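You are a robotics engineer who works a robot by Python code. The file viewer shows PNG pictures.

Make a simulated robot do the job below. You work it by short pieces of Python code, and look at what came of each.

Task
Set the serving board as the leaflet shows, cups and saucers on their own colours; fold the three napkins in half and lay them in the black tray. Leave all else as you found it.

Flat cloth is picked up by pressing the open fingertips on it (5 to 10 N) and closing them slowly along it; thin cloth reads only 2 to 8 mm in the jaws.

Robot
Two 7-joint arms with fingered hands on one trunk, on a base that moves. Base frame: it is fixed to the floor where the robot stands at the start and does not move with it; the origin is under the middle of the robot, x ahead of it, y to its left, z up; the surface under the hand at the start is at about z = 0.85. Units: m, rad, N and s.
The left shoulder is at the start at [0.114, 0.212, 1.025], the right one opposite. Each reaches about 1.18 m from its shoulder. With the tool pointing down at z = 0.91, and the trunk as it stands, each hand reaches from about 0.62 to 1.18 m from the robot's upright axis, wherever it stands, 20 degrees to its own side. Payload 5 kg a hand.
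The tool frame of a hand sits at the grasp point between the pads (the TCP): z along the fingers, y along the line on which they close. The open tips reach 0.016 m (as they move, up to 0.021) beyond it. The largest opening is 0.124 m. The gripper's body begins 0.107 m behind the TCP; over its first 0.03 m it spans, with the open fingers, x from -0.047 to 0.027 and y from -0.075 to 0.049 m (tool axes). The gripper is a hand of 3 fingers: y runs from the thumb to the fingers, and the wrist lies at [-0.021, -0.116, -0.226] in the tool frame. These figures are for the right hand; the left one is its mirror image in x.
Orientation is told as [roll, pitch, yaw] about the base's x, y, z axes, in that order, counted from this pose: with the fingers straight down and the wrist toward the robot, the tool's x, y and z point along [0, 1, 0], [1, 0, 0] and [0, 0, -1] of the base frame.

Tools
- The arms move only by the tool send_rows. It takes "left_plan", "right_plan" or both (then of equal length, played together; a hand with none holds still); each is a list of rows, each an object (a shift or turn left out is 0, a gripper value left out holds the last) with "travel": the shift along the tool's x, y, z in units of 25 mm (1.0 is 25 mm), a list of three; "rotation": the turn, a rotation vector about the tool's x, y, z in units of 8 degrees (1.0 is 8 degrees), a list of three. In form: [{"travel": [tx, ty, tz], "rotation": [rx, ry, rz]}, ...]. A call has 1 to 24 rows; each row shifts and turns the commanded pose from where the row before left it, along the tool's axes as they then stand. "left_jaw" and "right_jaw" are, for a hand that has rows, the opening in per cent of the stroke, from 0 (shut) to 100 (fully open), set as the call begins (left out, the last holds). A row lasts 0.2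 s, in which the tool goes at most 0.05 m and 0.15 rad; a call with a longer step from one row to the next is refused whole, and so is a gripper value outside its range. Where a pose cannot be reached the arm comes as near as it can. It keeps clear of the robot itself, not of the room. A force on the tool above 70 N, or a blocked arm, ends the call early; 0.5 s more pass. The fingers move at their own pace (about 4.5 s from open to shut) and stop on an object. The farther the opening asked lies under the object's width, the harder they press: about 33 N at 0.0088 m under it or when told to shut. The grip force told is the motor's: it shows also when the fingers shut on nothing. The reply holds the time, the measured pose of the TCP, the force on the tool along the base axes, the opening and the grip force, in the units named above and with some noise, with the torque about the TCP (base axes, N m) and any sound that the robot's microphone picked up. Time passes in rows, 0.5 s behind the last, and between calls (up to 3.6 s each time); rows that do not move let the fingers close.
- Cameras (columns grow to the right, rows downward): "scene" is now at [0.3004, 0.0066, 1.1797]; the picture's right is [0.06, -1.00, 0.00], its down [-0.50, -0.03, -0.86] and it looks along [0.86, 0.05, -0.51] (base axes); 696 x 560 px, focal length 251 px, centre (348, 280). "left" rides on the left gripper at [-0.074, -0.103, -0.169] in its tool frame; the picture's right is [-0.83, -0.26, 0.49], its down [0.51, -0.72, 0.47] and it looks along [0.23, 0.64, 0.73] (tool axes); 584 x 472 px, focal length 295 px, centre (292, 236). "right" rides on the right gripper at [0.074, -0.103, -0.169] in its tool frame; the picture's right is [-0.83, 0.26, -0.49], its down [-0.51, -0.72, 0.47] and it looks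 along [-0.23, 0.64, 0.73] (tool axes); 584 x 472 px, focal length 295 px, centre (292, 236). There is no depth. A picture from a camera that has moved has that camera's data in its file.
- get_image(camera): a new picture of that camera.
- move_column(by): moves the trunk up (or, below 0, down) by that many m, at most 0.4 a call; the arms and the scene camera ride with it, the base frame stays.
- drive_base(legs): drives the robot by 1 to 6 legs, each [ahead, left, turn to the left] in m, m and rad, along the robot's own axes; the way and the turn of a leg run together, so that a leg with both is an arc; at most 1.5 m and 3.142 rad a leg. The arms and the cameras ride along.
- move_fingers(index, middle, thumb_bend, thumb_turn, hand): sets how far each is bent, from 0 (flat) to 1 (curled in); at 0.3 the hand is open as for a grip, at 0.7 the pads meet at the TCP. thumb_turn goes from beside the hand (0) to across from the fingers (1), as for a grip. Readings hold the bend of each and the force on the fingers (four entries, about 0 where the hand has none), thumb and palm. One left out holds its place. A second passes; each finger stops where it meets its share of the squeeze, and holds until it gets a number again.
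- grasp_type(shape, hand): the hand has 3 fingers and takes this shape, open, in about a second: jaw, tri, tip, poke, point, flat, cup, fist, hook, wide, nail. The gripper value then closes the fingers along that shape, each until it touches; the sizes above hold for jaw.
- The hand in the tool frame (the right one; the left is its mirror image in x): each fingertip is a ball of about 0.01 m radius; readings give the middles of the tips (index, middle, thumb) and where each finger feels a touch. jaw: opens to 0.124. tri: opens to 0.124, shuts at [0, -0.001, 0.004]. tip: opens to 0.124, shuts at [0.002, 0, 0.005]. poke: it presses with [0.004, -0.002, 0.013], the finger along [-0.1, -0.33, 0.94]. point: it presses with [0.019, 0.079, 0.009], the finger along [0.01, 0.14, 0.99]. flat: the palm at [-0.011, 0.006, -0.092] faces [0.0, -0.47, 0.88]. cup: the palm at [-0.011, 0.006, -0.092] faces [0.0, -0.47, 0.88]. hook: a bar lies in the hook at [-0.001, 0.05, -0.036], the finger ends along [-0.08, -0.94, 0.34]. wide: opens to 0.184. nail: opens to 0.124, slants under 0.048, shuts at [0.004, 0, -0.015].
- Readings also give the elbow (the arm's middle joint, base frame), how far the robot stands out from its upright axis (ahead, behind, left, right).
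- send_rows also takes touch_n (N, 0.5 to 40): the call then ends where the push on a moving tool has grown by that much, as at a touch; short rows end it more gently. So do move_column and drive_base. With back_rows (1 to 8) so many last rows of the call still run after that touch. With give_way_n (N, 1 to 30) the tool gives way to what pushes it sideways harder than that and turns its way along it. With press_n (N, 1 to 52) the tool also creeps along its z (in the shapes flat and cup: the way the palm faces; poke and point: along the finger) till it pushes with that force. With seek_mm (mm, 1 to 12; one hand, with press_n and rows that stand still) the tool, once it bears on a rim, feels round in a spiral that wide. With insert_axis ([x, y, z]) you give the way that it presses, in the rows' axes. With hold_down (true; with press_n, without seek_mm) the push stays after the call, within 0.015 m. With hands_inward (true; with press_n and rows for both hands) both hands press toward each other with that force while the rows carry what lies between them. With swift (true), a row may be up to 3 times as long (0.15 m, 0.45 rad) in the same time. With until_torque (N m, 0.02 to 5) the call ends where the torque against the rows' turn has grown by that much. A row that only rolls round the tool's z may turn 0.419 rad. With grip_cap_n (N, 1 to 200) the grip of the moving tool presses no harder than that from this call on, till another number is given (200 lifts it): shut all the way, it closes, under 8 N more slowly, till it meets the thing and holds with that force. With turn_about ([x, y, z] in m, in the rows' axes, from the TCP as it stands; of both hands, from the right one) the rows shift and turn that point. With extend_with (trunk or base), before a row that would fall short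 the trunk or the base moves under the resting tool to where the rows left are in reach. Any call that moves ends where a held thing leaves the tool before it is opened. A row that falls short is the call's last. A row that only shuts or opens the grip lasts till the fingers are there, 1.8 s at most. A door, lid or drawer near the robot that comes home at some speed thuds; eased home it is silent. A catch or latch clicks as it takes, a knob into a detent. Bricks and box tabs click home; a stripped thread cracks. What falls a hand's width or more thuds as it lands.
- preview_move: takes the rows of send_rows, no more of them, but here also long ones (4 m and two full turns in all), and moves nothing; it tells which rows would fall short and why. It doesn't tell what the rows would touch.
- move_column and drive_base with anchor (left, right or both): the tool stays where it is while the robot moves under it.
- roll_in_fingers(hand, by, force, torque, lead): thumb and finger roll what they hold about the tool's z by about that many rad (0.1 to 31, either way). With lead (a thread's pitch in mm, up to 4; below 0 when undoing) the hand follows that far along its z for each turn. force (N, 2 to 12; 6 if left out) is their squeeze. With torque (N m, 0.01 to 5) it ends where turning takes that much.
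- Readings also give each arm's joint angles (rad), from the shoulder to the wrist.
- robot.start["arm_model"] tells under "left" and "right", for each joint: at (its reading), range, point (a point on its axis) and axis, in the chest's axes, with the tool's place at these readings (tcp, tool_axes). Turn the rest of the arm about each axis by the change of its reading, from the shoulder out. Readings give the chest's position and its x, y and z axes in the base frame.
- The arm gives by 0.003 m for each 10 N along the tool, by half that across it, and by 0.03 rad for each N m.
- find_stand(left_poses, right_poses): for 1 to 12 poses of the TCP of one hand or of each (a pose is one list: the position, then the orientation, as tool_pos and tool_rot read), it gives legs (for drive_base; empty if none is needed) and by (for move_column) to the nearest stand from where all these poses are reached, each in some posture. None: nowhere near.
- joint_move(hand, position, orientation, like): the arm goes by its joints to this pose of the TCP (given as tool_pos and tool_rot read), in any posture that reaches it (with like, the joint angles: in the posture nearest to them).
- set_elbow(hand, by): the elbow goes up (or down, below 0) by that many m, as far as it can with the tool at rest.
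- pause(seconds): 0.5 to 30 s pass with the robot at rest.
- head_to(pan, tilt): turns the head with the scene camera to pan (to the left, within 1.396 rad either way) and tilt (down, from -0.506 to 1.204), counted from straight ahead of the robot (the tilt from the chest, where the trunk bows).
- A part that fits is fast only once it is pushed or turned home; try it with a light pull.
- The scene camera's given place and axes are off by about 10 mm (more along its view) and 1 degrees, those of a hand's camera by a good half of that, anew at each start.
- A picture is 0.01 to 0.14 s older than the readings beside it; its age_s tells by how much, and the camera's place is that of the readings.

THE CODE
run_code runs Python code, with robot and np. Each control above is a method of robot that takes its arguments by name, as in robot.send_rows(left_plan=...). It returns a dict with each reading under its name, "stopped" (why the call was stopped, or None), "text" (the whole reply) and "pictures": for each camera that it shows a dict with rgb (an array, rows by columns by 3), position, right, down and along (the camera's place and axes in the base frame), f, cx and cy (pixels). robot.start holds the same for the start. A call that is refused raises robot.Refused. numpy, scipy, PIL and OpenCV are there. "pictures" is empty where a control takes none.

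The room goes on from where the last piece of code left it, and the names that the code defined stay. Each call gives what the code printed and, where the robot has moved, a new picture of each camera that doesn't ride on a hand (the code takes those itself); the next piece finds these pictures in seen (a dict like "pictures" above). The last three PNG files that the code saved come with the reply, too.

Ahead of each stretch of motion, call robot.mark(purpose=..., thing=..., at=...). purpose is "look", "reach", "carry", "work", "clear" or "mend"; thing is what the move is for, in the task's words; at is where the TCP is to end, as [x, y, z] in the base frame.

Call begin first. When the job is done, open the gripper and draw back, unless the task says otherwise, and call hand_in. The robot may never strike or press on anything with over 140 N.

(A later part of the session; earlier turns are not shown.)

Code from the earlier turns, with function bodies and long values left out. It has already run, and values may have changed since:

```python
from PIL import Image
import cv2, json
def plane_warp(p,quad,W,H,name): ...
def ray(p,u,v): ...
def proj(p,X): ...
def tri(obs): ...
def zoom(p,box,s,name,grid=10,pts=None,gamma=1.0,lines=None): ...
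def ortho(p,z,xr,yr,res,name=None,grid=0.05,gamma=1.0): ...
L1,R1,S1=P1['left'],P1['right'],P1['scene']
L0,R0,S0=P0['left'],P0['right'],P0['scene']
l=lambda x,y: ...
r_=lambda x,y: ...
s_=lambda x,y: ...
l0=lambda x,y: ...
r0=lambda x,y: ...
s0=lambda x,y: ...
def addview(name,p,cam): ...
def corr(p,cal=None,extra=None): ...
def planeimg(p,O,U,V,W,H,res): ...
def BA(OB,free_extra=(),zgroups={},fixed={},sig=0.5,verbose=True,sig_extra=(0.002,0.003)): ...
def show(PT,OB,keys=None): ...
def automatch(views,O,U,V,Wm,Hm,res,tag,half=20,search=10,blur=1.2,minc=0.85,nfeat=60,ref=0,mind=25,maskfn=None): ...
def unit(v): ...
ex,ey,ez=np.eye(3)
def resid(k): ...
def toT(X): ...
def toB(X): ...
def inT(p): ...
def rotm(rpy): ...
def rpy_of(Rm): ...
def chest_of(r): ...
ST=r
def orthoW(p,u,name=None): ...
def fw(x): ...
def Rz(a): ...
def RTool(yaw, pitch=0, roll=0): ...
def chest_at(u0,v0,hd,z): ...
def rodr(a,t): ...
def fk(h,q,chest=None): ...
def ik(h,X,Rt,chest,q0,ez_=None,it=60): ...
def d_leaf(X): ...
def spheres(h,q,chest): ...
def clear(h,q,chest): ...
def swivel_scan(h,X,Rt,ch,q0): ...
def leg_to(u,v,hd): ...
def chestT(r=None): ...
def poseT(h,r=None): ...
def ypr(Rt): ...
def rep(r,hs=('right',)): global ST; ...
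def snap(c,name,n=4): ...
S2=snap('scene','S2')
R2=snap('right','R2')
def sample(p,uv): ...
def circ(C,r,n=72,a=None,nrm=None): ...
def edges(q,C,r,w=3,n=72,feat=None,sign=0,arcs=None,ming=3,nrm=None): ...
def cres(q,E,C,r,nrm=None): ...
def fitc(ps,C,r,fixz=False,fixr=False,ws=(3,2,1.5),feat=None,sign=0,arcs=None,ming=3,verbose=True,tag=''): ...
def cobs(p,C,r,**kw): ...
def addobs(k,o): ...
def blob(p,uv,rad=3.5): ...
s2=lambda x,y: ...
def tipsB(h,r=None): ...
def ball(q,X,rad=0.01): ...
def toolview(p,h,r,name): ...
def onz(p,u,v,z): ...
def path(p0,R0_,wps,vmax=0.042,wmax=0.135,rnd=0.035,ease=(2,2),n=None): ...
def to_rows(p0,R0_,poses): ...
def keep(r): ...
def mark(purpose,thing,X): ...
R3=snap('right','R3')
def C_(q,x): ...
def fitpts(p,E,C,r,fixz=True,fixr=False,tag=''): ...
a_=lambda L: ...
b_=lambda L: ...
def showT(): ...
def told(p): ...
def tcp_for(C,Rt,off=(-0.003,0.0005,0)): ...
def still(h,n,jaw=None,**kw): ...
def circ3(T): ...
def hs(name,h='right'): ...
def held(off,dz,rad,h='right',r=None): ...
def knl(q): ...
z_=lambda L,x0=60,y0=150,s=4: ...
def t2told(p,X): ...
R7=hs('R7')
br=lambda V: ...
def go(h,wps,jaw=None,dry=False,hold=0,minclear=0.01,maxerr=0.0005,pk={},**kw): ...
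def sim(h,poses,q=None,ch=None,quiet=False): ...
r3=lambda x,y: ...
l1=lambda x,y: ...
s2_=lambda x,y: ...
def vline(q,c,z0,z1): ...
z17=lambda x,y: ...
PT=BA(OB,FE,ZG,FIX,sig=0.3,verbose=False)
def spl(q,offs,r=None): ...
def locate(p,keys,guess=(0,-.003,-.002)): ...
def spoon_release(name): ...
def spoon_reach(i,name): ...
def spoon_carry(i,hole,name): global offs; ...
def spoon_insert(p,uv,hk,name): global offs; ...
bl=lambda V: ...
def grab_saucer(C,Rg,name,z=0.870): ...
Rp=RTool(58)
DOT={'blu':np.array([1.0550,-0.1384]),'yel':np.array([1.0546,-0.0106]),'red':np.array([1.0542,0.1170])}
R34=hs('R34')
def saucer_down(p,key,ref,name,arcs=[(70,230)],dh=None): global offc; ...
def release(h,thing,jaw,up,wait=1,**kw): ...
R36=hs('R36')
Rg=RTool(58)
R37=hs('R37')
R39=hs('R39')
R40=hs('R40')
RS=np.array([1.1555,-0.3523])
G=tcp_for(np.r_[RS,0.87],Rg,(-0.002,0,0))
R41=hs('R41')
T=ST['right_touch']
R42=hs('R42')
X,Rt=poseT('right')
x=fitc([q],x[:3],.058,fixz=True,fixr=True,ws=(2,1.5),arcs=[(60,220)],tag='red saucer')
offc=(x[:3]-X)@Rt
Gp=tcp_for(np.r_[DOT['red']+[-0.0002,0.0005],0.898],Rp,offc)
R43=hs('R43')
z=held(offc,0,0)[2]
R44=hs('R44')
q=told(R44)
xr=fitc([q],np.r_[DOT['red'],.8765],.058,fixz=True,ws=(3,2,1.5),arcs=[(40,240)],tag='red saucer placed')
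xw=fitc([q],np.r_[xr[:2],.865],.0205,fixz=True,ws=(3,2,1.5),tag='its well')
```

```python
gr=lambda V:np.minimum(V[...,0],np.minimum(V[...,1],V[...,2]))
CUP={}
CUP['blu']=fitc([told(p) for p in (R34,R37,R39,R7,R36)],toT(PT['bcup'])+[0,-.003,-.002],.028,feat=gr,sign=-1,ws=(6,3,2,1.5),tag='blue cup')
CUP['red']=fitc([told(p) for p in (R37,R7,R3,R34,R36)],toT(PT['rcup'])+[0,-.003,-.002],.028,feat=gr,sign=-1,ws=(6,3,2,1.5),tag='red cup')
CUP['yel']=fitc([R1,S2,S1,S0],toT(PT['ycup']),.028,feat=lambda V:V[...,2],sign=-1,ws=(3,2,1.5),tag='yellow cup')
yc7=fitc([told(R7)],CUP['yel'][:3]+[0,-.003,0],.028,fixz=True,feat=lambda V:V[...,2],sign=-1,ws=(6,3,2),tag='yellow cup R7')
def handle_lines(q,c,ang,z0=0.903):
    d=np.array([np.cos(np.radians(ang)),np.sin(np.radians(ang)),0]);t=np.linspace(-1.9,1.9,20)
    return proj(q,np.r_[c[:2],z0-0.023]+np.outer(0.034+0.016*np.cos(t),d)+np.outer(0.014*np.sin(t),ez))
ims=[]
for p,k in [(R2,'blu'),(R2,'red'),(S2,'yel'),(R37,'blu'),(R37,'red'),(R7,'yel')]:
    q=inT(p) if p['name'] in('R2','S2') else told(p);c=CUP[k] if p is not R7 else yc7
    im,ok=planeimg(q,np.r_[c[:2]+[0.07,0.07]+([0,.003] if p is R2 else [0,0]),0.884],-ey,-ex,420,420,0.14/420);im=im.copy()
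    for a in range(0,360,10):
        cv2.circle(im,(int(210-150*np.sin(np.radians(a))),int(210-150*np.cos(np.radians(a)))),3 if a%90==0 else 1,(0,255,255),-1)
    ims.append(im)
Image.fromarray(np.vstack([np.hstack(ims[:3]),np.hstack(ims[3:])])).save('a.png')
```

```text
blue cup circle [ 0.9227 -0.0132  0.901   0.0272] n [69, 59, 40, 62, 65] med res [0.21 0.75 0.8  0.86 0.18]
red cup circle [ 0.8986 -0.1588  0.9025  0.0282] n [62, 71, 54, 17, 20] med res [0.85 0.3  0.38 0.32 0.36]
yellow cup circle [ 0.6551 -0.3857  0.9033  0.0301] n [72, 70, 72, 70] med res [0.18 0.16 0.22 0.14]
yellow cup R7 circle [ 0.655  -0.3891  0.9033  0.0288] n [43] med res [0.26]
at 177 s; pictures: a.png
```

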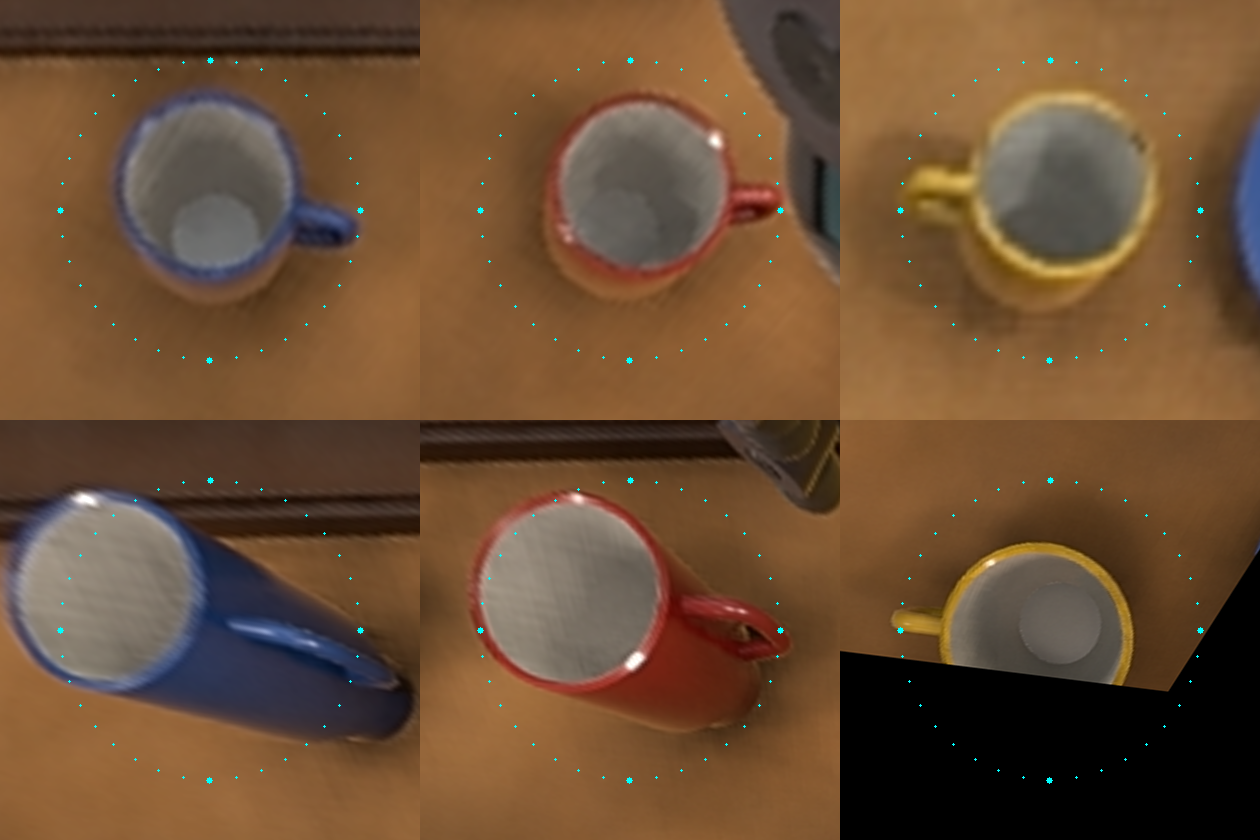

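```python
X,Rt=poseT('right')
for k,c in [('blu',[0.9227,-0.0132]),('red',[0.8986,-0.1588])]:
    for yw,pi_,ro in [(42,0,15),(42,0,25),(42,8,25),(50,0,25),(50,6,20),(50,0,32)]:
        Rg=RTool(yw,pi_,ro);G=np.r_[c,0.896]
        qq,cl,er=sim('right',path(X,Rt,[(G+[0.03,0.02,0.08],Rg),(G+[0,0,0.05],Rg),(G,Rg)]),quiet=True)
        S=spheres('right',qq,chestT());dd=d_leaf(S[:,:3])-S[:,3]
        print(k,yw,pi_,ro,cl.round(3),round(er,4),qq.round(2),dd.argmin(),dd.round(3)[6:17])
```

```text
blu 42 0 15 [0.04  0.144 0.09 ] 0.0 [ 1.25  0.88 -1.37  1.82  0.8  -0.83  1.03] 7 [0.055 0.04  0.058 0.072 0.052 0.087 0.124 0.116 0.147 0.179 0.047]
blu 42 0 25 [0.057 0.143 0.085] 0.0 [ 1.19  0.91 -1.32  1.78  0.96 -0.67  0.94] 7 [0.073 0.057 0.073 0.092 0.076 0.112 0.15  0.139 0.165 0.193 0.07 ]
blu 42 8 25 [0.067 0.142 0.079] 0.0 [ 1.25  0.87 -1.34  1.72  1.14 -0.78  0.87] 7 [0.074 0.067 0.091 0.111 0.093 0.132 0.171 0.151 0.174 0.201 0.089]
blu 50 0 25 [0.07  0.144 0.085] 0.0 [ 1.22  0.9  -1.33  1.72  1.19 -0.64  0.65] 7 [0.081 0.07  0.09  0.112 0.096 0.135 0.174 0.155 0.175 0.199 0.082]
blu 50 6 20 [0.069 0.144 0.084] 0.0 [ 1.28  0.86 -1.37  1.7   1.17 -0.79  0.68] 7 [0.073 0.069 0.095 0.114 0.095 0.134 0.173 0.151 0.171 0.196 0.08 ]
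blu 50 0 32 [0.082 0.142 0.08 ] 0.0 [ 1.17  0.9  -1.29  1.67  1.39 -0.58  0.5 ] 7 [0.09  0.082 0.103 0.128 0.116 0.155 0.193 0.173 0.189 0.21  0.1  ]
red 42 0 15 [0.021 0.142 0.09 ] 0.0 [ 1.17  1.18 -1.38  2.03  0.8  -0.7   1.01] 16 [0.153 0.111 0.085 0.061 0.028 0.063 0.1   0.093 0.126 0.158 0.025]
red 42 0 25 [0.044 0.142 0.085] 0.0 [ 1.12  1.21 -1.35  1.97  1.02 -0.53  0.88] 16 [0.173 0.134 0.111 0.091 0.055 0.092 0.13  0.116 0.144 0.172 0.046]
red 42 8 25 [0.065 0.141 0.079] 0.0 [ 1.18  1.17 -1.36  1.92  1.21 -0.67  0.79] 16 [0.164 0.128 0.111 0.099 0.069 0.108 0.148 0.128 0.153 0.18  0.065]
red 50 0 25 [0.056 0.142 0.085] 0.0 [ 1.15  1.2  -1.36  1.91  1.3  -0.52  0.53] 16 [0.175 0.139 0.122 0.108 0.074 0.114 0.153 0.133 0.154 0.178 0.058]
red 50 6 20 [0.056 0.142 0.084] 0.0 [ 1.22  1.16 -1.39  1.92  1.23 -0.69  0.61] 16 [0.159 0.124 0.108 0.098 0.071 0.11  0.149 0.128 0.15  0.175 0.057]
red 50 0 32 [0.075 0.141 0.08 ] 0.0 [ 1.1   1.2  -1.32  1.86  1.58 -0.47  0.31] 16 [0.184 0.151 0.138 0.128 0.098 0.136 0.175 0.151 0.168 0.189 0.077]
at 177 s; pictures: none, as the robot has not moved
```

```python
CP=np.array([-0.003,0,0.0045])
Rg=RTool(45,0,25);G=tcp_for([0.9227,-0.0132,0.891],Rg,CP)
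mark('reach','blue cup',G+[0,0,0.05])
go('right',[(X+[-0.03,-0.04,0.035],RTool(54,0,10)),(G+[0.015,0.01,0.08],Rg),(G+[0,0,0.05],Rg)],jaw=71,pk=dict(vmax=0.028,rnd=0.025),minclear=0.04)
R45=hs('R45');q=told(R45)
x=fitc([q],[0.9227,-0.0132,.902],.028,fixz=True,feat=gr,sign=-1,ws=(4,2,1.5),arcs=[(0,220)],tag='blue cup')
zoom(R45,(160,180,400,440),4,'r.png',20,lines=[C_(q,x),handle_lines(q,x,-98)],gamma=0.8)
```

```text
sim rows 10 clear leaflet/wall/table [0.071 0.14  0.132] at [9 0 0] err 0.0000 margin 0.70 q [ 1.26  0.93 -1.31  1.81  1.09 -0.72  0.85] elbow [ 0.82 -0.6   1.2 ]
t 179.3 stopped None
   ["right joints allow a turn about the tool's z of: [2.443, -3.316]"]
  right [ 0.922  -0.0119  0.9457] ypr [44.8  0.1 24.7] F [ 0.5 -0.9  0.2] gap 0.0909 gf 0.1 [0.0, 0.0, 0.0, 0.0, 0.0, 0.0] elbow [ 0.82 -0.6   1.2 ] clear [0.07  0.234 0.135] q [ 1.27  0.93 -1.32  1.81  1.08 -0.72  0.87]
blue cup circle [ 0.9243 -0.0126  0.902   0.0271] n [45] med res [0.08]
at 179 s; pictures: scene, r.png
```

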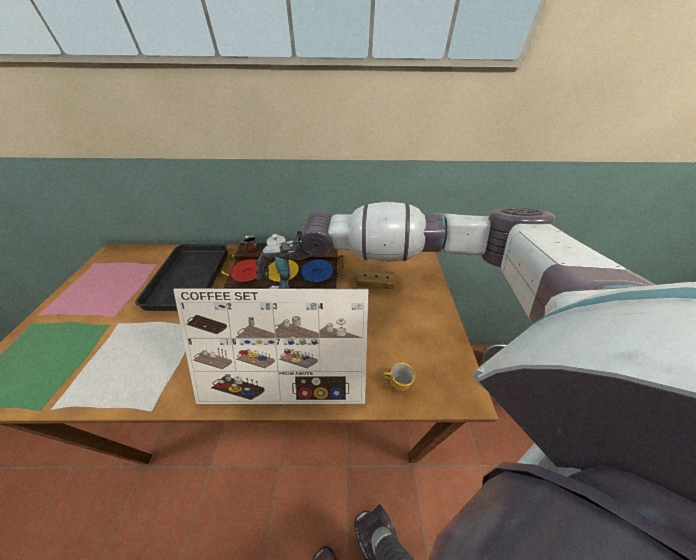

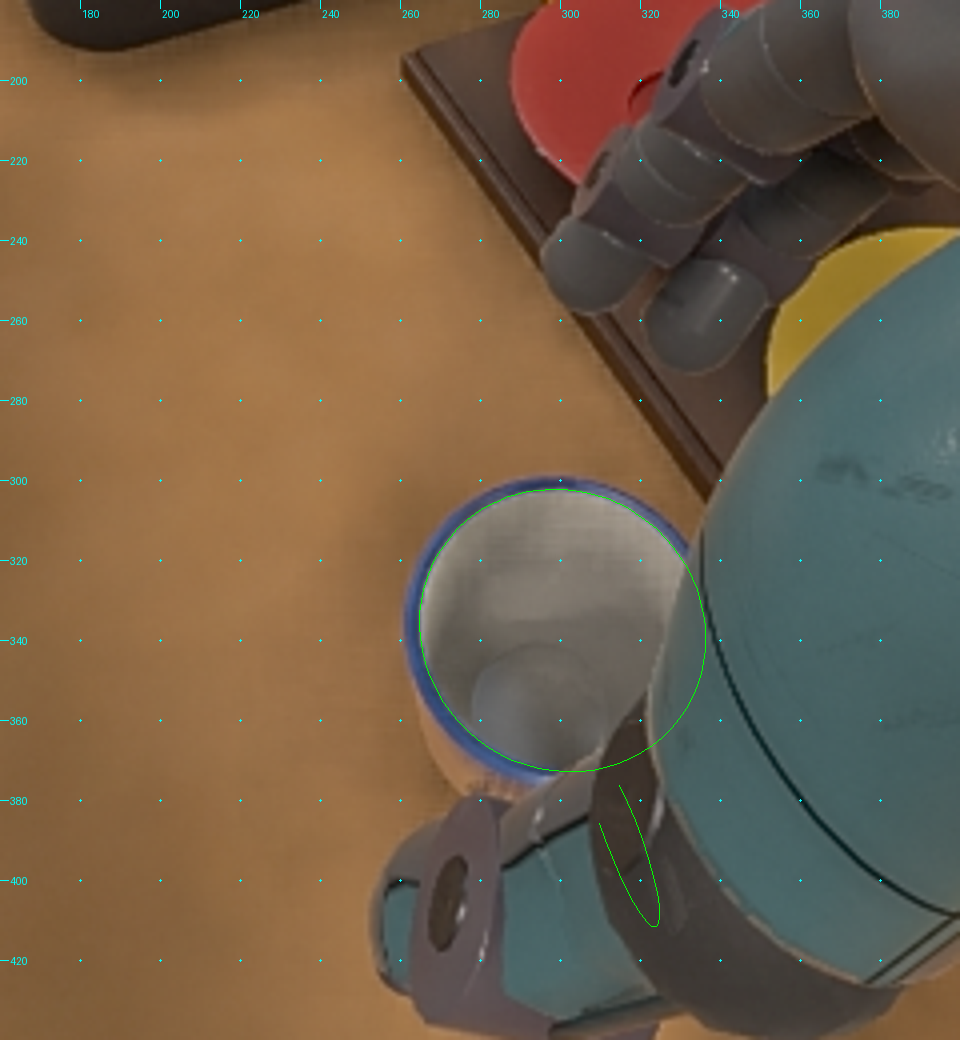

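```python
def grab_cup(c,Rg,name,z=0.8895,minclear=0.035):
    G=tcp_for(np.r_[c[:2],z],Rg,CP);mark('reach',name,G)
    go('right',[(G+[0,0,0.03],Rg),(G,Rg)],jaw=63,pk=dict(vmax=0.015,rnd=0.01,ease=(1,2)),minclear=minclear)
    assert abs(ST['right_force'][2])<2.5 and max(ST['right_finger forces'])<1
    still('right',3,jaw=0,grip_cap_n=11);print(ST.get('right_touch'))
grab_cup([0.9245,-0.0124],Rg,'blue cup')
R46=hs('R46');q=told(R46)
x=fitc([q],[0.9243,-0.0126,.902],.0271,fixz=True,feat=gr,sign=-1,ws=(4,2,1.5),arcs=[(30,190)],tag='blue cup')
zoom(R46,(200,200,400,420),5,'r.png',20,lines=[C_(q,x),C_(q,np.r_[x[:2],.852,.016])],gamma=0.8)
```

```text
sim rows 5 clear leaflet/wall/table [0.063 0.231 0.084] at [4 2 4] err 0.0000 margin 0.71 q [ 1.21  0.9  -1.34  1.75  1.05 -0.64  0.84] elbow [ 0.82 -0.6   1.18]
t 181.5 stopped None
   ["right joints allow a turn about the tool's z of: [2.618, -0.175]"]
  right [ 0.9239 -0.0118  0.8955] ypr [45.3 -0.2 25. ] F [ 0.4 -0.4  0. ] gap 0.0794 gf 0.0 [0.0, 0.0, 0.0, 0.0, 0.1, 0.0] elbow [ 0.82 -0.6   1.18] clear [0.063 0.23  0.086] q [ 1.21  0.9  -1.33  1.75  1.05 -0.64  0.83]
t 183.6 stopped None
   ["right joints allow a turn about the tool's z of: [2.618, -0.175]"]
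  right [ 0.9241 -0.0118  0.8955] ypr [45.3 -0.2 25. ] F [ 0.1 -0.5 -0.4] gap 0.0475 gf 11.3 [6.1, 4.5, 0.1, 0.0, 10.9, 0.0] elbow [ 0.82 -0.6   1.18] clear [0.063 0.23  0.084] q [ 1.21  0.9  -1.35  1.75  1.06 -0.64  0.83]
  tips [[0.008, 0.0319, 0.0052], [-0.0165, 0.0325, 0.0052], [0.0003, -0.0373, 0.0042]]
[[0.0066, 0.0252, 0.0038], [-0.0142, 0.0241, 0.0048], [-0.0011, -0.0303, 0.0024]]
blue cup circle [ 0.9222 -0.0153  0.902   0.0273] n [30] med res [0.12]
at 184 s; pictures: scene, r.png
```

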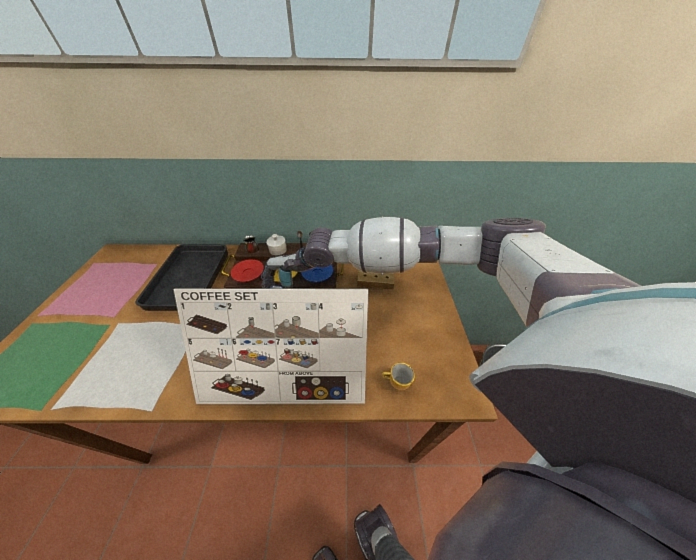

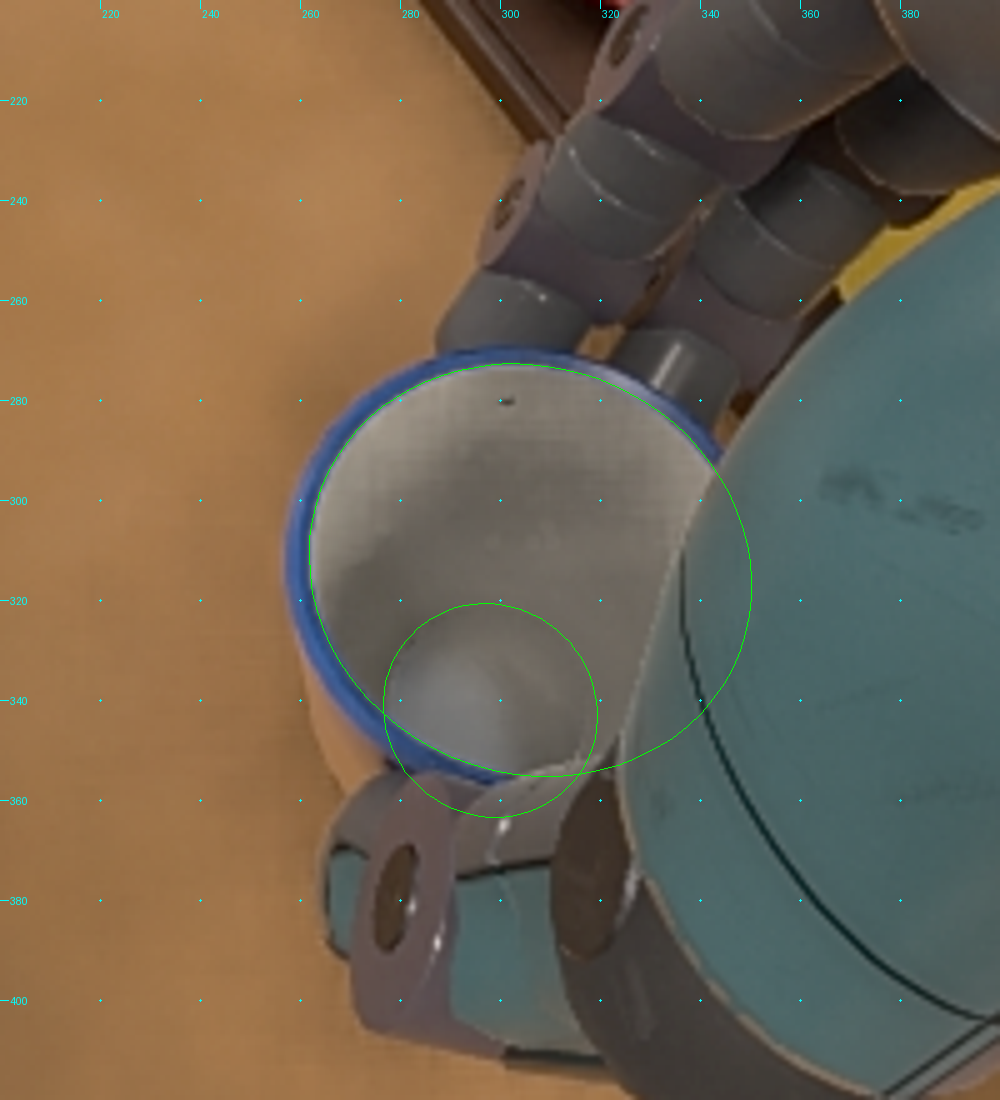

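```python
def enh(p,box,lo=None,hi=None):
    q=dict(p);a=p['rgb'].astype(float);sub=a[box[1]:box[3],box[0]:box[2]];l=np.percentile(sub,3,axis=(0,1));h=np.percentile(sub,97,axis=(0,1))
    q['rgb']=np.clip((a-l)/(h-l)*255,0,255).astype(np.uint8);return q
R46b=snap('right','R46b',12);q=told(R46b)
zoom(enh(R46b,(275,305,320,350)),(255,270,345,370),10,'a.png',10,lines=[C_(q,np.r_[x[:2],.852,.014])])
q45=told(R45);zoom(enh(R45,(278,335,315,368)),(255,295,345,385),10,'b.png',10,lines=[C_(q45,[0.9243,-0.0126,.852,.014])])
```

```text
at 184 s; pictures: a.png, b.png
```

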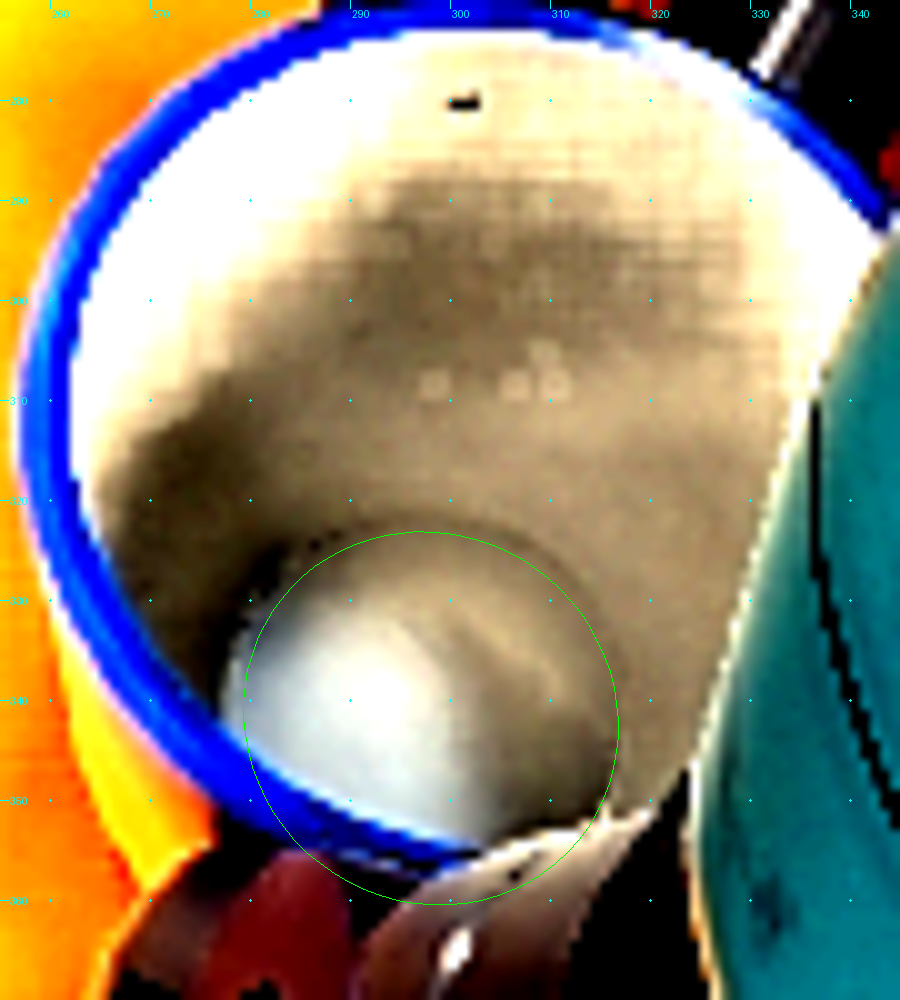

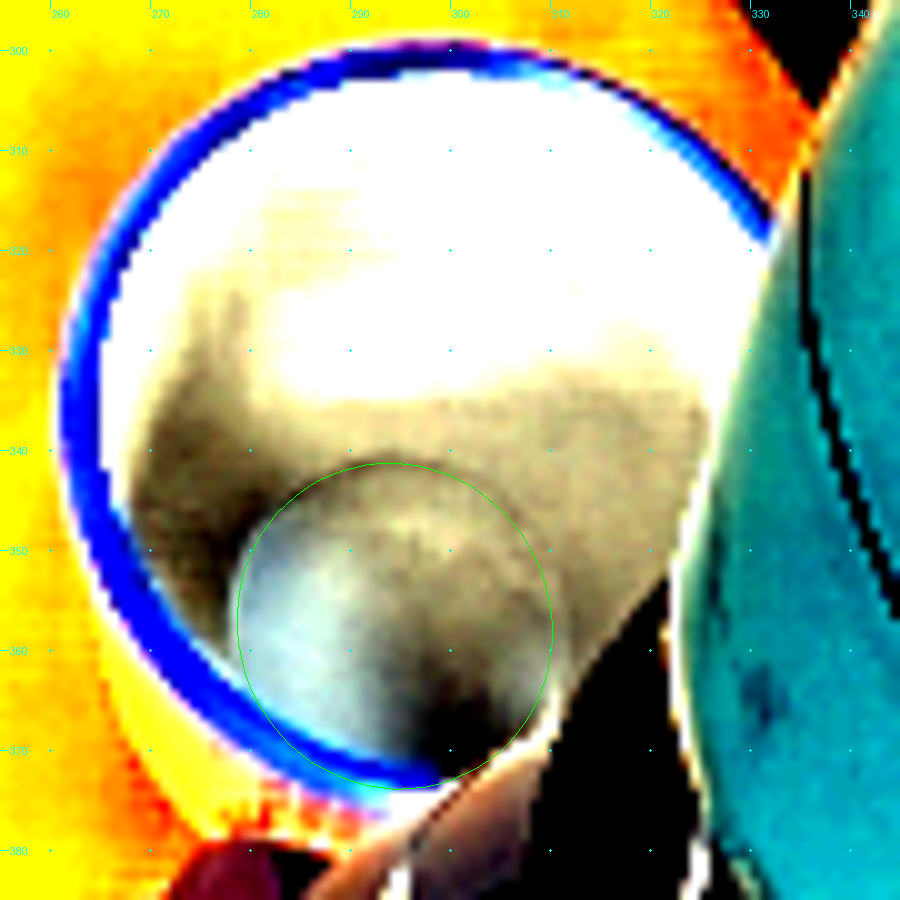

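```python
X,Rt=poseT('right');offr=(x[:3]-X)@Rt;offf=(np.r_[x[:2]+[-0.0007,0],0.8475]-X)@Rt;print(offr,offf)
SAU={'blu':np.array([1.0544,-0.1388]),'yel':np.array([1.0554,-0.0102]),'red':np.array([1.054,0.1174])}
Rp=RTool(52,0,25);Gp=tcp_for(np.r_[SAU['blu'],0.882],Rp,offf)
mark('carry','blue cup',Gp)
go('right',[(X+[0.003,0,0.055],Rt),(Gp+[-0.02,0.02,0.035],Rp),(Gp+[0,0,0.015],Rp),(Gp,Rp)],pk=dict(vmax=0.025,rnd=0.02,ease=(3,2)),minclear=0.04)
print(ST.get('right_touch'))
R47=hs('R47');q=told(R47)
zoom(R47,(160,180,400,440),5,'r.png',20,lines=[C_(q,held(offr,0,.0272)),C_(q,np.r_[SAU['blu'],.8765,.058]),C_(q,np.r_[SAU['yel'],.8765,.058])],gamma=0.8)
```

```text
[ 0.0017 -0.0038 -0.0064] [-0.0209 -0.0045  0.0432]
  sim rows 13 clear leaflet/wall/table [0.064 0.088 0.091] at [ 0 12  0] err 0.0000 margin 0.72 q [ 1.25  1.02 -1.26  1.47  1.75 -0.71  0.01] elbow [ 0.81 -0.64  1.22]
t 186.6 stopped None
   ["right joints allow a turn about the tool's z of: [3.316, -1.92]"]
  right [ 1.0567 -0.1355  0.9293] ypr [51.6  0.3 25. ] F [ 0.7 -0.5 -0.5] gap 0.0473 gf 11.5 [6.2, 4.5, 0.0, 0.1, 10.9, 0.1] elbow [ 0.81 -0.64  1.22] clear [0.186 0.089 0.119] q [ 1.24  1.02 -1.24  1.48  1.73 -0.72  0.02]
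[[0.007, 0.0258, 0.0039], [-0.0137, 0.0242, 0.0044], [-0.0008, -0.0296, 0.0014]]
at 187 s; pictures: scene, r.png
```

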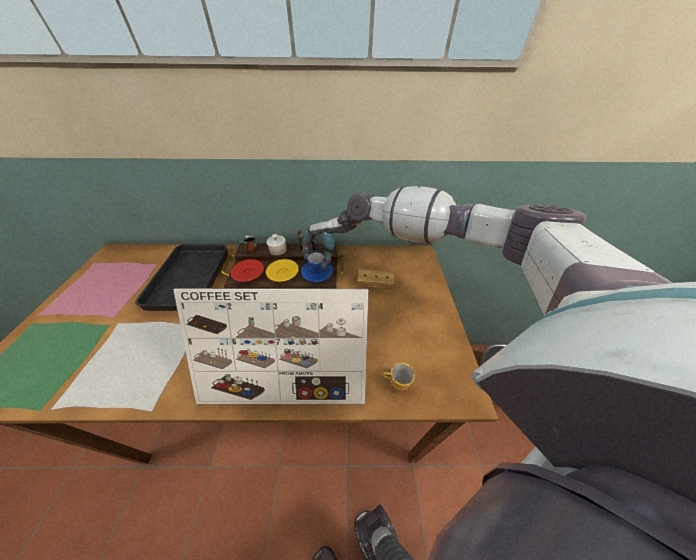

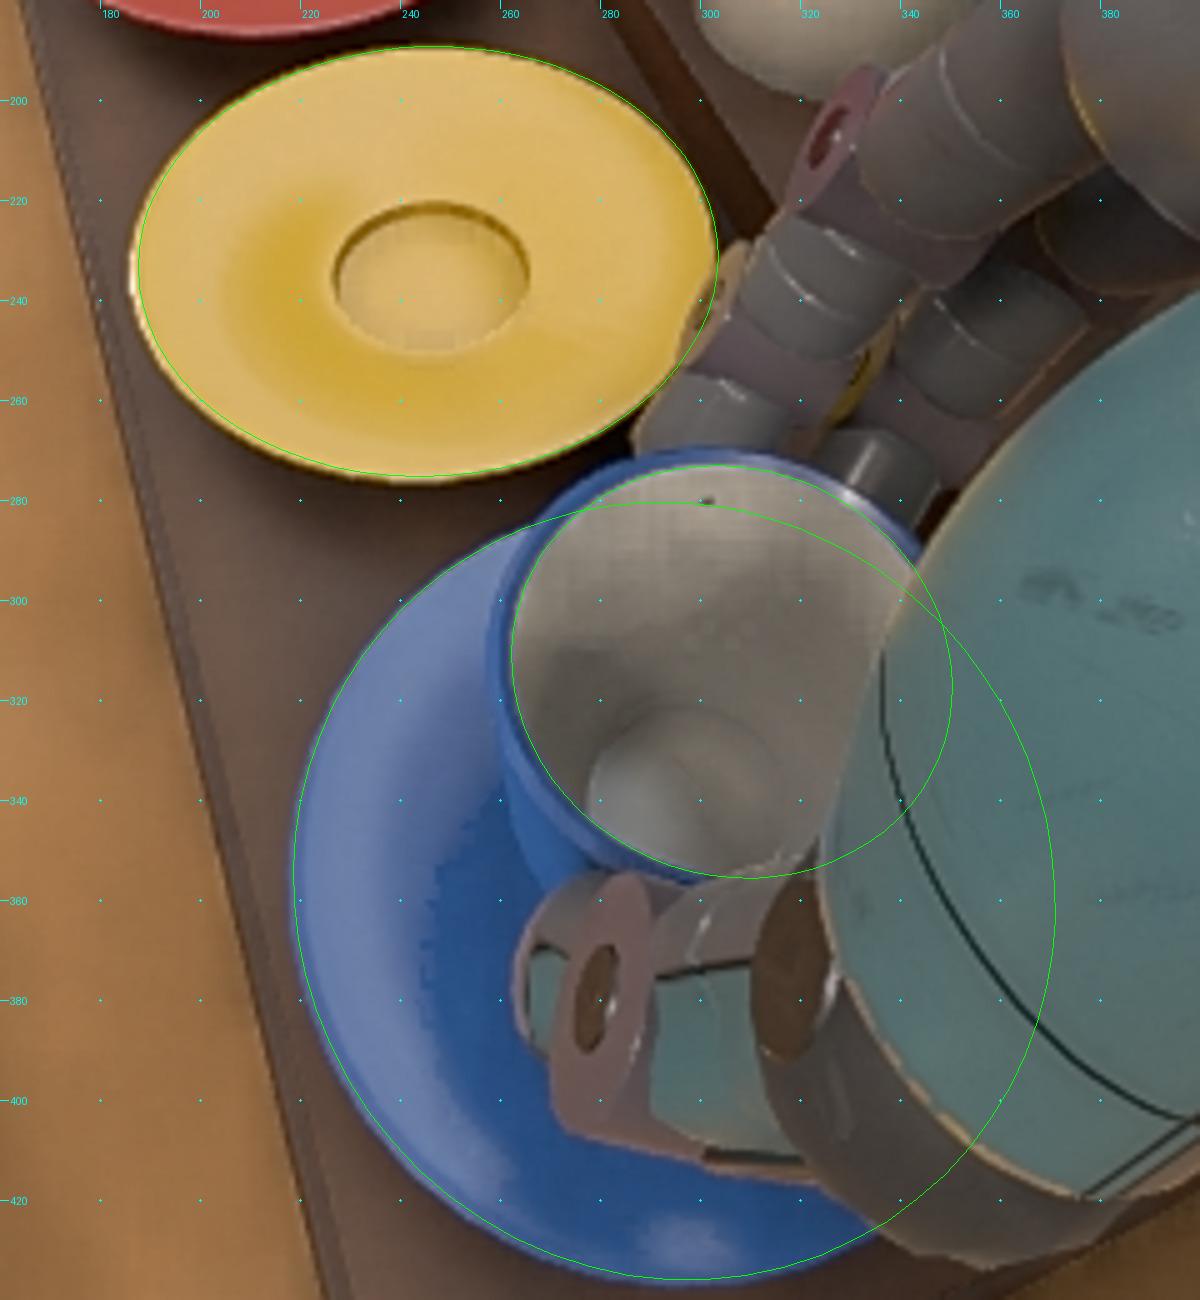

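```python
def cup_down(p,key,name,arcs,rimarcs,dfoot=(-0.0004,0),feat=gr):
    global offf,offr
    q=told(p);X,Rt=poseT('right')
    s=fitc([q],np.r_[SAU[key],.8765],.058,fixz=True,ws=(3,2,1.5),arcs=arcs,tag='saucer')
    r0=held(offr,0,.0272);c=fitc([q],r0[:3],.0272,fixz=True,feat=feat,sign=-1,ws=(3,2,1.5),arcs=rimarcs,tag='cup rim');print('pred',r0)
    f=held(offf,0,0)[:3];f[:2]=c[:2]+dfoot;offf=(f-X)@Rt
    dxy=np.r_[s[:2]-f[:2],0];print('shift',dxy);assert np.linalg.norm(dxy)<0.007
    dz=f[2]-0.853;mark('carry',name,X+dxy+[0,0,-dz+0.008])
    go('right',[(X+dxy+[0,0,-0.008],Rt),(X+dxy+[0,0,-dz],Rt)],pk=dict(vmax=0.004,rnd=0.004,ease=(0,0)),touch_n=3.5,minclear=0.03)
    print('foot',held(offf,0,0),ST.get('right_touch'))
cup_down(R47,'blu','blue cup',[(130,290)],[(30,190)])
R48=hs('R48');q=told(R48)
zoom(R48,(160,180,400,440),4,'r.png',20,lines=[C_(q,held(offr,0,.0272)),C_(q,np.r_[SAU['blu'],.8765,.058])],gamma=0.8)
```

```text
saucer circle [ 1.0539 -0.1391  0.8765  0.0583] n [30] med res [0.14]
cup rim circle [ 1.0551 -0.1389  0.9358  0.0272] n [31] med res [0.08]
pred [ 1.0553 -0.1392  0.9358  0.0272]
shift [-0.0009 -0.0002  0.    ]
  sim rows 8 clear leaflet/wall/table [0.181 0.089 0.09 ] at [7 0 7] err 0.0000 margin 1.04 q [ 1.21  1.   -1.25  1.45  1.74 -0.69 -0.01] elbow [ 0.81 -0.64  1.2 ]
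t 188.6 stopped stopped in row 7 (right hand): the force on the tool changed by as much as was asked; the commanded pose now lies on the row's line, as far along as the tool got
   ["right joints allow a turn about the tool's z of: [3.316, -1.92]", "stopped in row 7 (right hand): the force on the tool changed by as much as was asked; the commanded pose now lies on the row's line, as far along as the tool got"]
  right [ 1.0563 -0.1357  0.911 ] ypr [51.5  0.3 24.9] F [ 0.2 -0.4 -0.3] gap 0.0472 gf 10.9 [6.3, 4.7, 0.0, 0.0, 11.0, 0.0] elbow [ 0.81 -0.64  1.21] clear [0.183 0.09  0.1  ] q [ 1.22  1.01 -1.24  1.46  1.73 -0.71  0.01]
foot [ 1.0543 -0.1392  0.863   0.    ] [[0.0073, 0.0249, 0.0044], [-0.0143, 0.024, 0.0043], [-0.0004, -0.0307, 0.0013]]
at 189 s; pictures: scene, r.png
```

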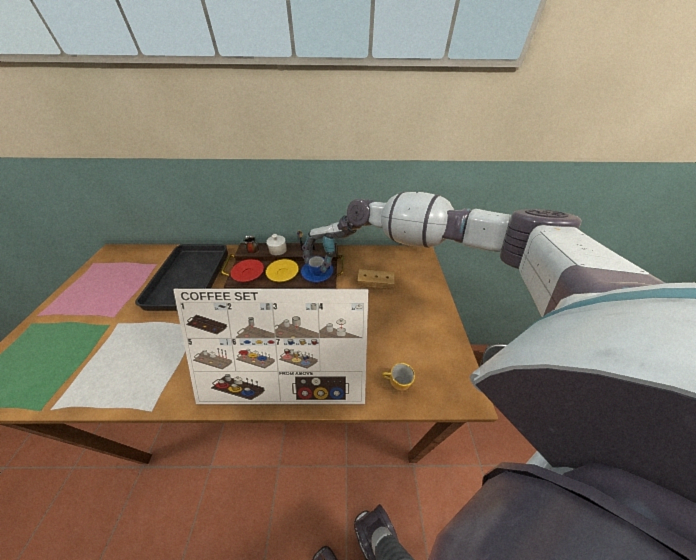

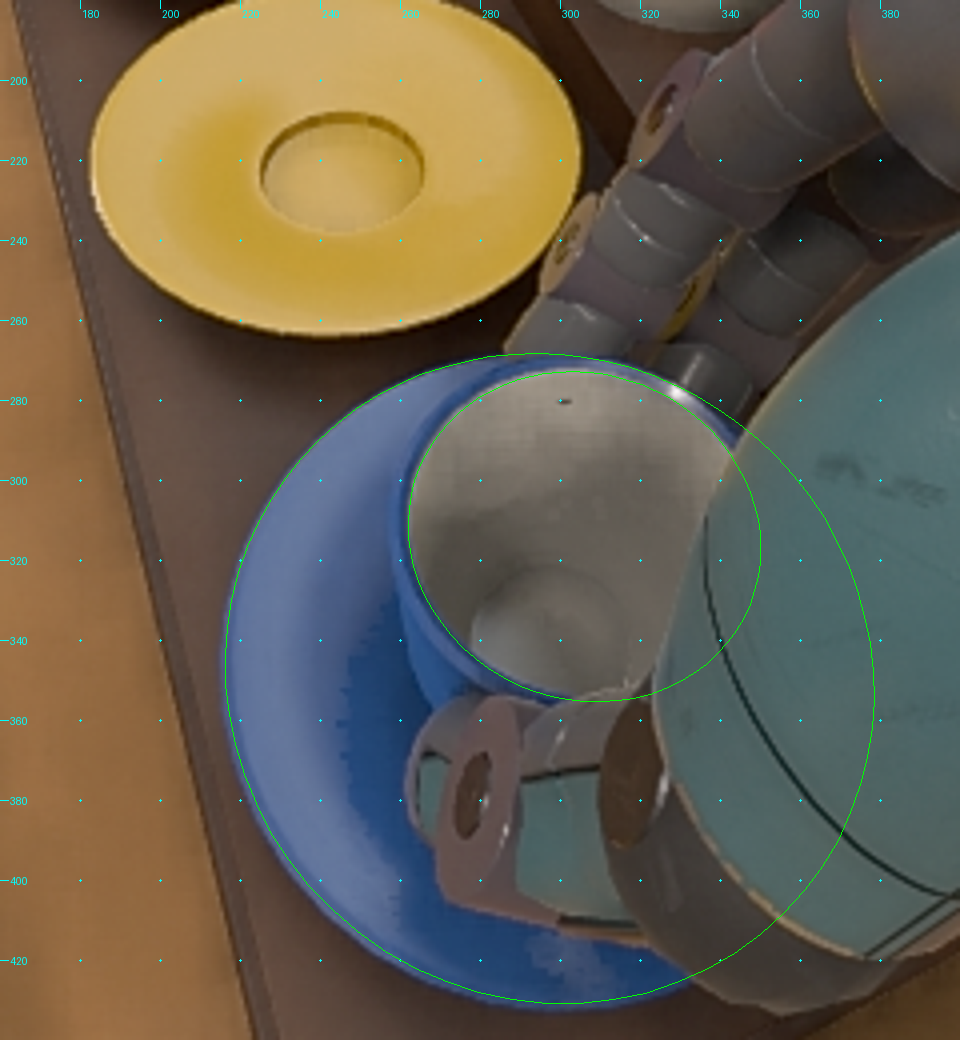

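```python
release('right','blue cup',62,0.05,wait=2)
R49=hs('R49');q=told(R49)
s=fitc([q],np.r_[SAU['blu'],.8765],.058,fixz=True,ws=(3,2,1.5),arcs=[(100,280)],tag='saucer')
c=fitc([q],np.r_[SAU['blu'],.9165],.0272,fixz=True,feat=gr,sign=-1,ws=(4,2,1.5),arcs=[(0,220)],tag='cup rim')
sy=fitc([q],np.r_[SAU['yel'],.8765],.058,fixz=True,ws=(3,2,1.5),arcs=[(20,250)],tag='yellow saucer')
for z in (.863,.865,.867): fitc([q],np.r_[SAU['yel'],z],.0205,fixz=True,feat=lambda V:V[...,0],sign=1,ws=(3,2,1.5),arcs=[(-40,150)],tag='well edge')
zoom(R49,(160,180,400,440),4,'r.png',20,lines=[C_(q,c),C_(q,s),C_(q,np.r_[c[:2],c[2]-.05,.0148])],gamma=0.8)
```

```text
t 191.3 stopped None
   ["right joints allow a turn about the tool's z of: [3.316, -1.92]"]
  right [ 1.0553 -0.1362  0.9609] ypr [51.8  0.  25. ] F [ 0.8 -0.8  0. ] gap 0.078 gf 0.0 [0.0, 0.0, 0.0, 0.0, 0.0, 0.0] elbow [ 0.81 -0.65  1.22] clear [0.192 0.089 0.15 ] q [ 1.26  1.04 -1.21  1.51  1.72 -0.76  0.06]
saucer circle [ 1.0542 -0.1392  0.8765  0.0582] n [36] med res [0.14]
cup rim circle [ 1.0542 -0.1381  0.9165  0.0274] n [43] med res [0.12]
yellow saucer circle [ 1.0544 -0.0107  0.8765  0.0582] n [47] med res [0.06]
well edge circle [ 1.0548 -0.0091  0.863   0.0206] n [39] med res [0.08]
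well edge circle [ 1.0544 -0.0106  0.865   0.0205] n [39] med res [0.08]
well edge circle [ 1.054  -0.0121  0.867   0.0203] n [39] med res [0.08]
at 191 s; pictures: scene, r.png
```

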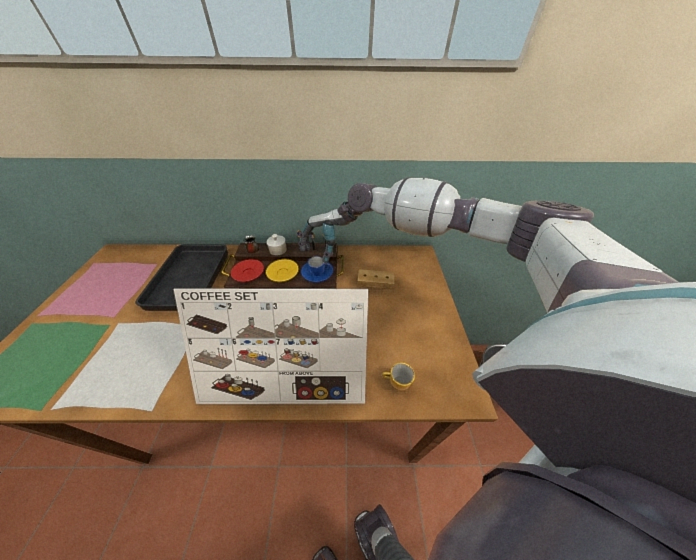

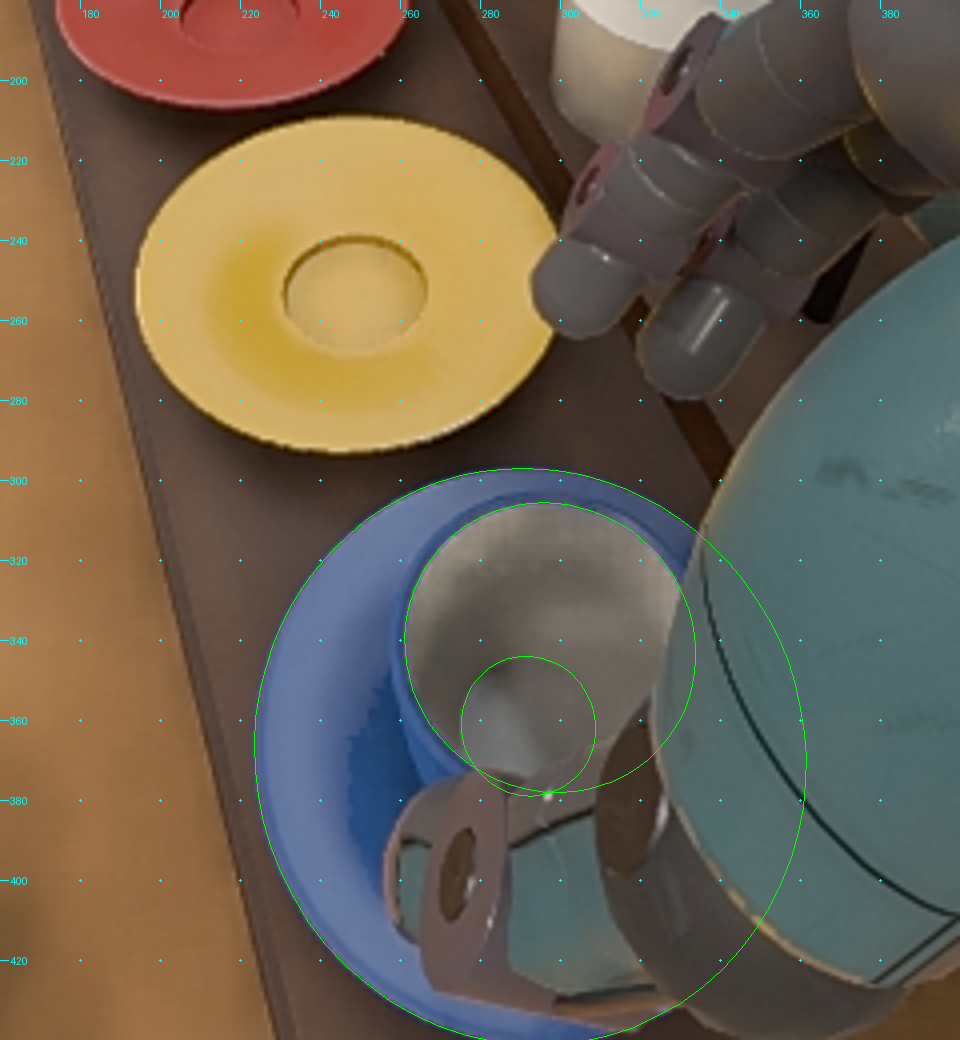

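```python
X,Rt=poseT('right');YC=np.array([0.655,-0.389])
def ycup_paths(yw,ro,X,Rt):
    Rg=RTool(yw,0,ro);G=tcp_for(np.r_[YC,0.891],Rg,CP);Rp=RTool(yw-174,0,ro);Gp=tcp_for(np.r_[SAU['yel'],0.926],Rp,CP)
    W1=[([1.0,-0.27,0.99],RTool(65,0,12)),([0.83,-0.46,0.99],RTool(115,0,ro/2)),(G+[0.01,-0.005,0.08],Rg),(G+[0,0,0.05],Rg)]
    W2=[(G+[0.005,-0.005,0.065],Rg),([0.82,-0.46,0.985],RTool(yw-45,0,ro)),([0.98,-0.36,1.0],RTool(yw-95,0,ro)),([1.04,-0.15,1.015],RTool(yw-145,0,ro)),(Gp+[0,0,0.05],Rp),(Gp,Rp)]
    return Rg,G,Rp,Gp,W1,W2
for yw,ro in [(145,0),(145,-10),(152,-10),(152,0)]:
    Rg,G,Rp,Gp,W1,W2=ycup_paths(yw,ro,X,Rt);print(yw,ro)
    qq,_,_=sim('right',path(X,Rt,W1+[(G,Rg)]))
    qq,_,_=sim('right',path(G,Rg,W2+[(Gp-[0,0,.021],Rp)]),q=qq)
```

```text
145 0
  sim rows 19 clear leaflet/wall/table [0.056 0.094 0.092] at [18  0 18] err 0.0000 margin 0.13 q [ 0.94  1.55 -1.36  2.33  1.8  -0.93 -1.45] elbow [ 0.68 -0.83  1.32]
  sim rows 28 clear leaflet/wall/table [0.026 0.123 0.105] at [27 27  0] err 0.0000 margin 0.14 q [ 1.23  0.46 -1.11  1.38  0.4  -1.79  1.76] elbow [ 0.82 -0.39  1.13]
145 -10
  sim rows 19 clear leaflet/wall/table [0.07  0.094 0.09 ] at [18  0 18] err 0.0000 margin 0.08 q [ 0.94  1.63 -1.42  2.37  1.8  -0.74 -1.63] elbow [ 0.66 -0.84  1.35]
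  sim rows 28 clear leaflet/wall/table [-0.009  0.116  0.103] at [27 27  0] err 0.0000 margin 0.03 q [ 1.24  0.36 -1.06  1.23  0.36 -1.89  1.6 ] elbow [ 0.81 -0.35  1.12]
152 -10
  sim rows 19 clear leaflet/wall/table [0.074 0.094 0.09 ] at [18  0 18] err 0.0000 margin 0.10 q [ 0.95  1.6  -1.4   2.36  1.82 -0.83 -1.71] elbow [ 0.67 -0.84  1.34]
  sim rows 28 clear leaflet/wall/table [0.004 0.115 0.103] at [27 27  0] err 0.0000 margin 0.09 q [ 1.24  0.4  -1.08  1.29  0.36 -1.84  1.52] elbow [ 0.81 -0.37  1.12]
152 0
  sim rows 19 clear leaflet/wall/table [0.055 0.094 0.092] at [18  0 18] err 0.0000 margin 0.14 q [ 0.95  1.51 -1.34  2.32  1.8  -1.02 -1.53] elbow [ 0.69 -0.82  1.31]
  sim rows 28 clear leaflet/wall/table [0.028 0.121 0.105] at [27 27  0] err 0.0000 margin 0.15 q [ 1.23  0.5  -1.14  1.42  0.42 -1.72  1.69] elbow [ 0.82 -0.41  1.13]
at 191 s; pictures: none, as the robot has not moved
```

```python
S50=snap('scene','S50');q=inT(S50)
S=spheres('right',np.array(ST['right_joint angles']),chestT())
zoom(S50,(280,120,696,330),3,'a.png',0,lines=[ball(q,s[:3],s[3]) for s in S[3:]])
for yw,pi_,ro in [(150,0,8),(150,6,0),(150,6,6)]:
    Rg,G,Rp,Gp,W1,W2=ycup_paths(yw,ro,X,Rt);print(yw,pi_,ro)
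    Rg=RTool(yw,pi_,ro);Rp=RTool(yw-174,pi_,ro);W1[-1]=(W1[-1][0],Rg);W1[-2]=(W1[-2][0],Rg);W2[0]=(W2[0][0],Rg);W2[-1]=(Gp,Rp);W2[-2]=(W2[-2][0],Rp)
    qq,_,_=sim('right',path(X,Rt,W1+[(G,Rg)]))
    qq,_,_=sim('right',path(G,Rg,W2+[(Gp-[0,0,.021],Rp)]),q=qq)
    S=spheres('right',qq,chestT());print((d_leaf(S[:,:3])-S[:,3]).round(3))
```

```text
150 0 8
  sim rows 19 clear leaflet/wall/table [0.041 0.094 0.091] at [18  0 18] err 0.0000 margin 0.18 q [ 0.96  1.45 -1.32  2.28  1.81 -1.14 -1.39] elbow [ 0.71 -0.8   1.29]
  sim rows 28 clear leaflet/wall/table [0.027 0.126 0.105] at [27 27  0] err 0.0000 margin 0.19 q [ 1.22  0.56 -1.17  1.5   0.43 -1.64  1.84] elbow [ 0.82 -0.44  1.13]
[0.232 0.162 0.103 0.069 0.075 0.027 0.036 0.056 0.087 0.107 0.095 0.127 0.161 0.166 0.213 0.259 0.195 0.204 0.328 0.266]
150 6 0
  sim rows 19 clear leaflet/wall/table [0.052 0.094 0.089] at [18  0 18] err 0.0000 margin 0.09 q [ 0.94  1.51 -1.33  2.38  1.64 -1.   -1.36] elbow [ 0.69 -0.82  1.31]
  sim rows 28 clear leaflet/wall/table [0.036 0.114 0.102] at [27 27  0] err 0.0000 margin 0.09 q [ 1.24  0.49 -1.09  1.38  0.51 -1.71  1.68] elbow [ 0.82 -0.41  1.13]
[0.228 0.154 0.089 0.045 0.047 0.036 0.051 0.077 0.112 0.138 0.129 0.163 0.199 0.193 0.232 0.274 0.224 0.232 0.34  0.274]
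150 6 6
  sim rows 19 clear leaflet/wall/table [0.041 0.094 0.088] at [18  0 18] err 0.0000 margin 0.12 q [ 0.95  1.46 -1.31  2.34  1.66 -1.12 -1.28] elbow [ 0.71 -0.81  1.29]
  sim rows 28 clear leaflet/wall/table [0.036 0.117 0.102] at [27 27  0] err 0.0000 margin 0.13 q [ 1.23  0.55 -1.12  1.45  0.53 -1.63  1.77] elbow [ 0.83 -0.44  1.14]
[0.232 0.161 0.102 0.066 0.072 0.036 0.049 0.072 0.106 0.129 0.118 0.153 0.189 0.185 0.226 0.27  0.216 0.224 0.337 0.271]
at 191 s; pictures: a.png
```

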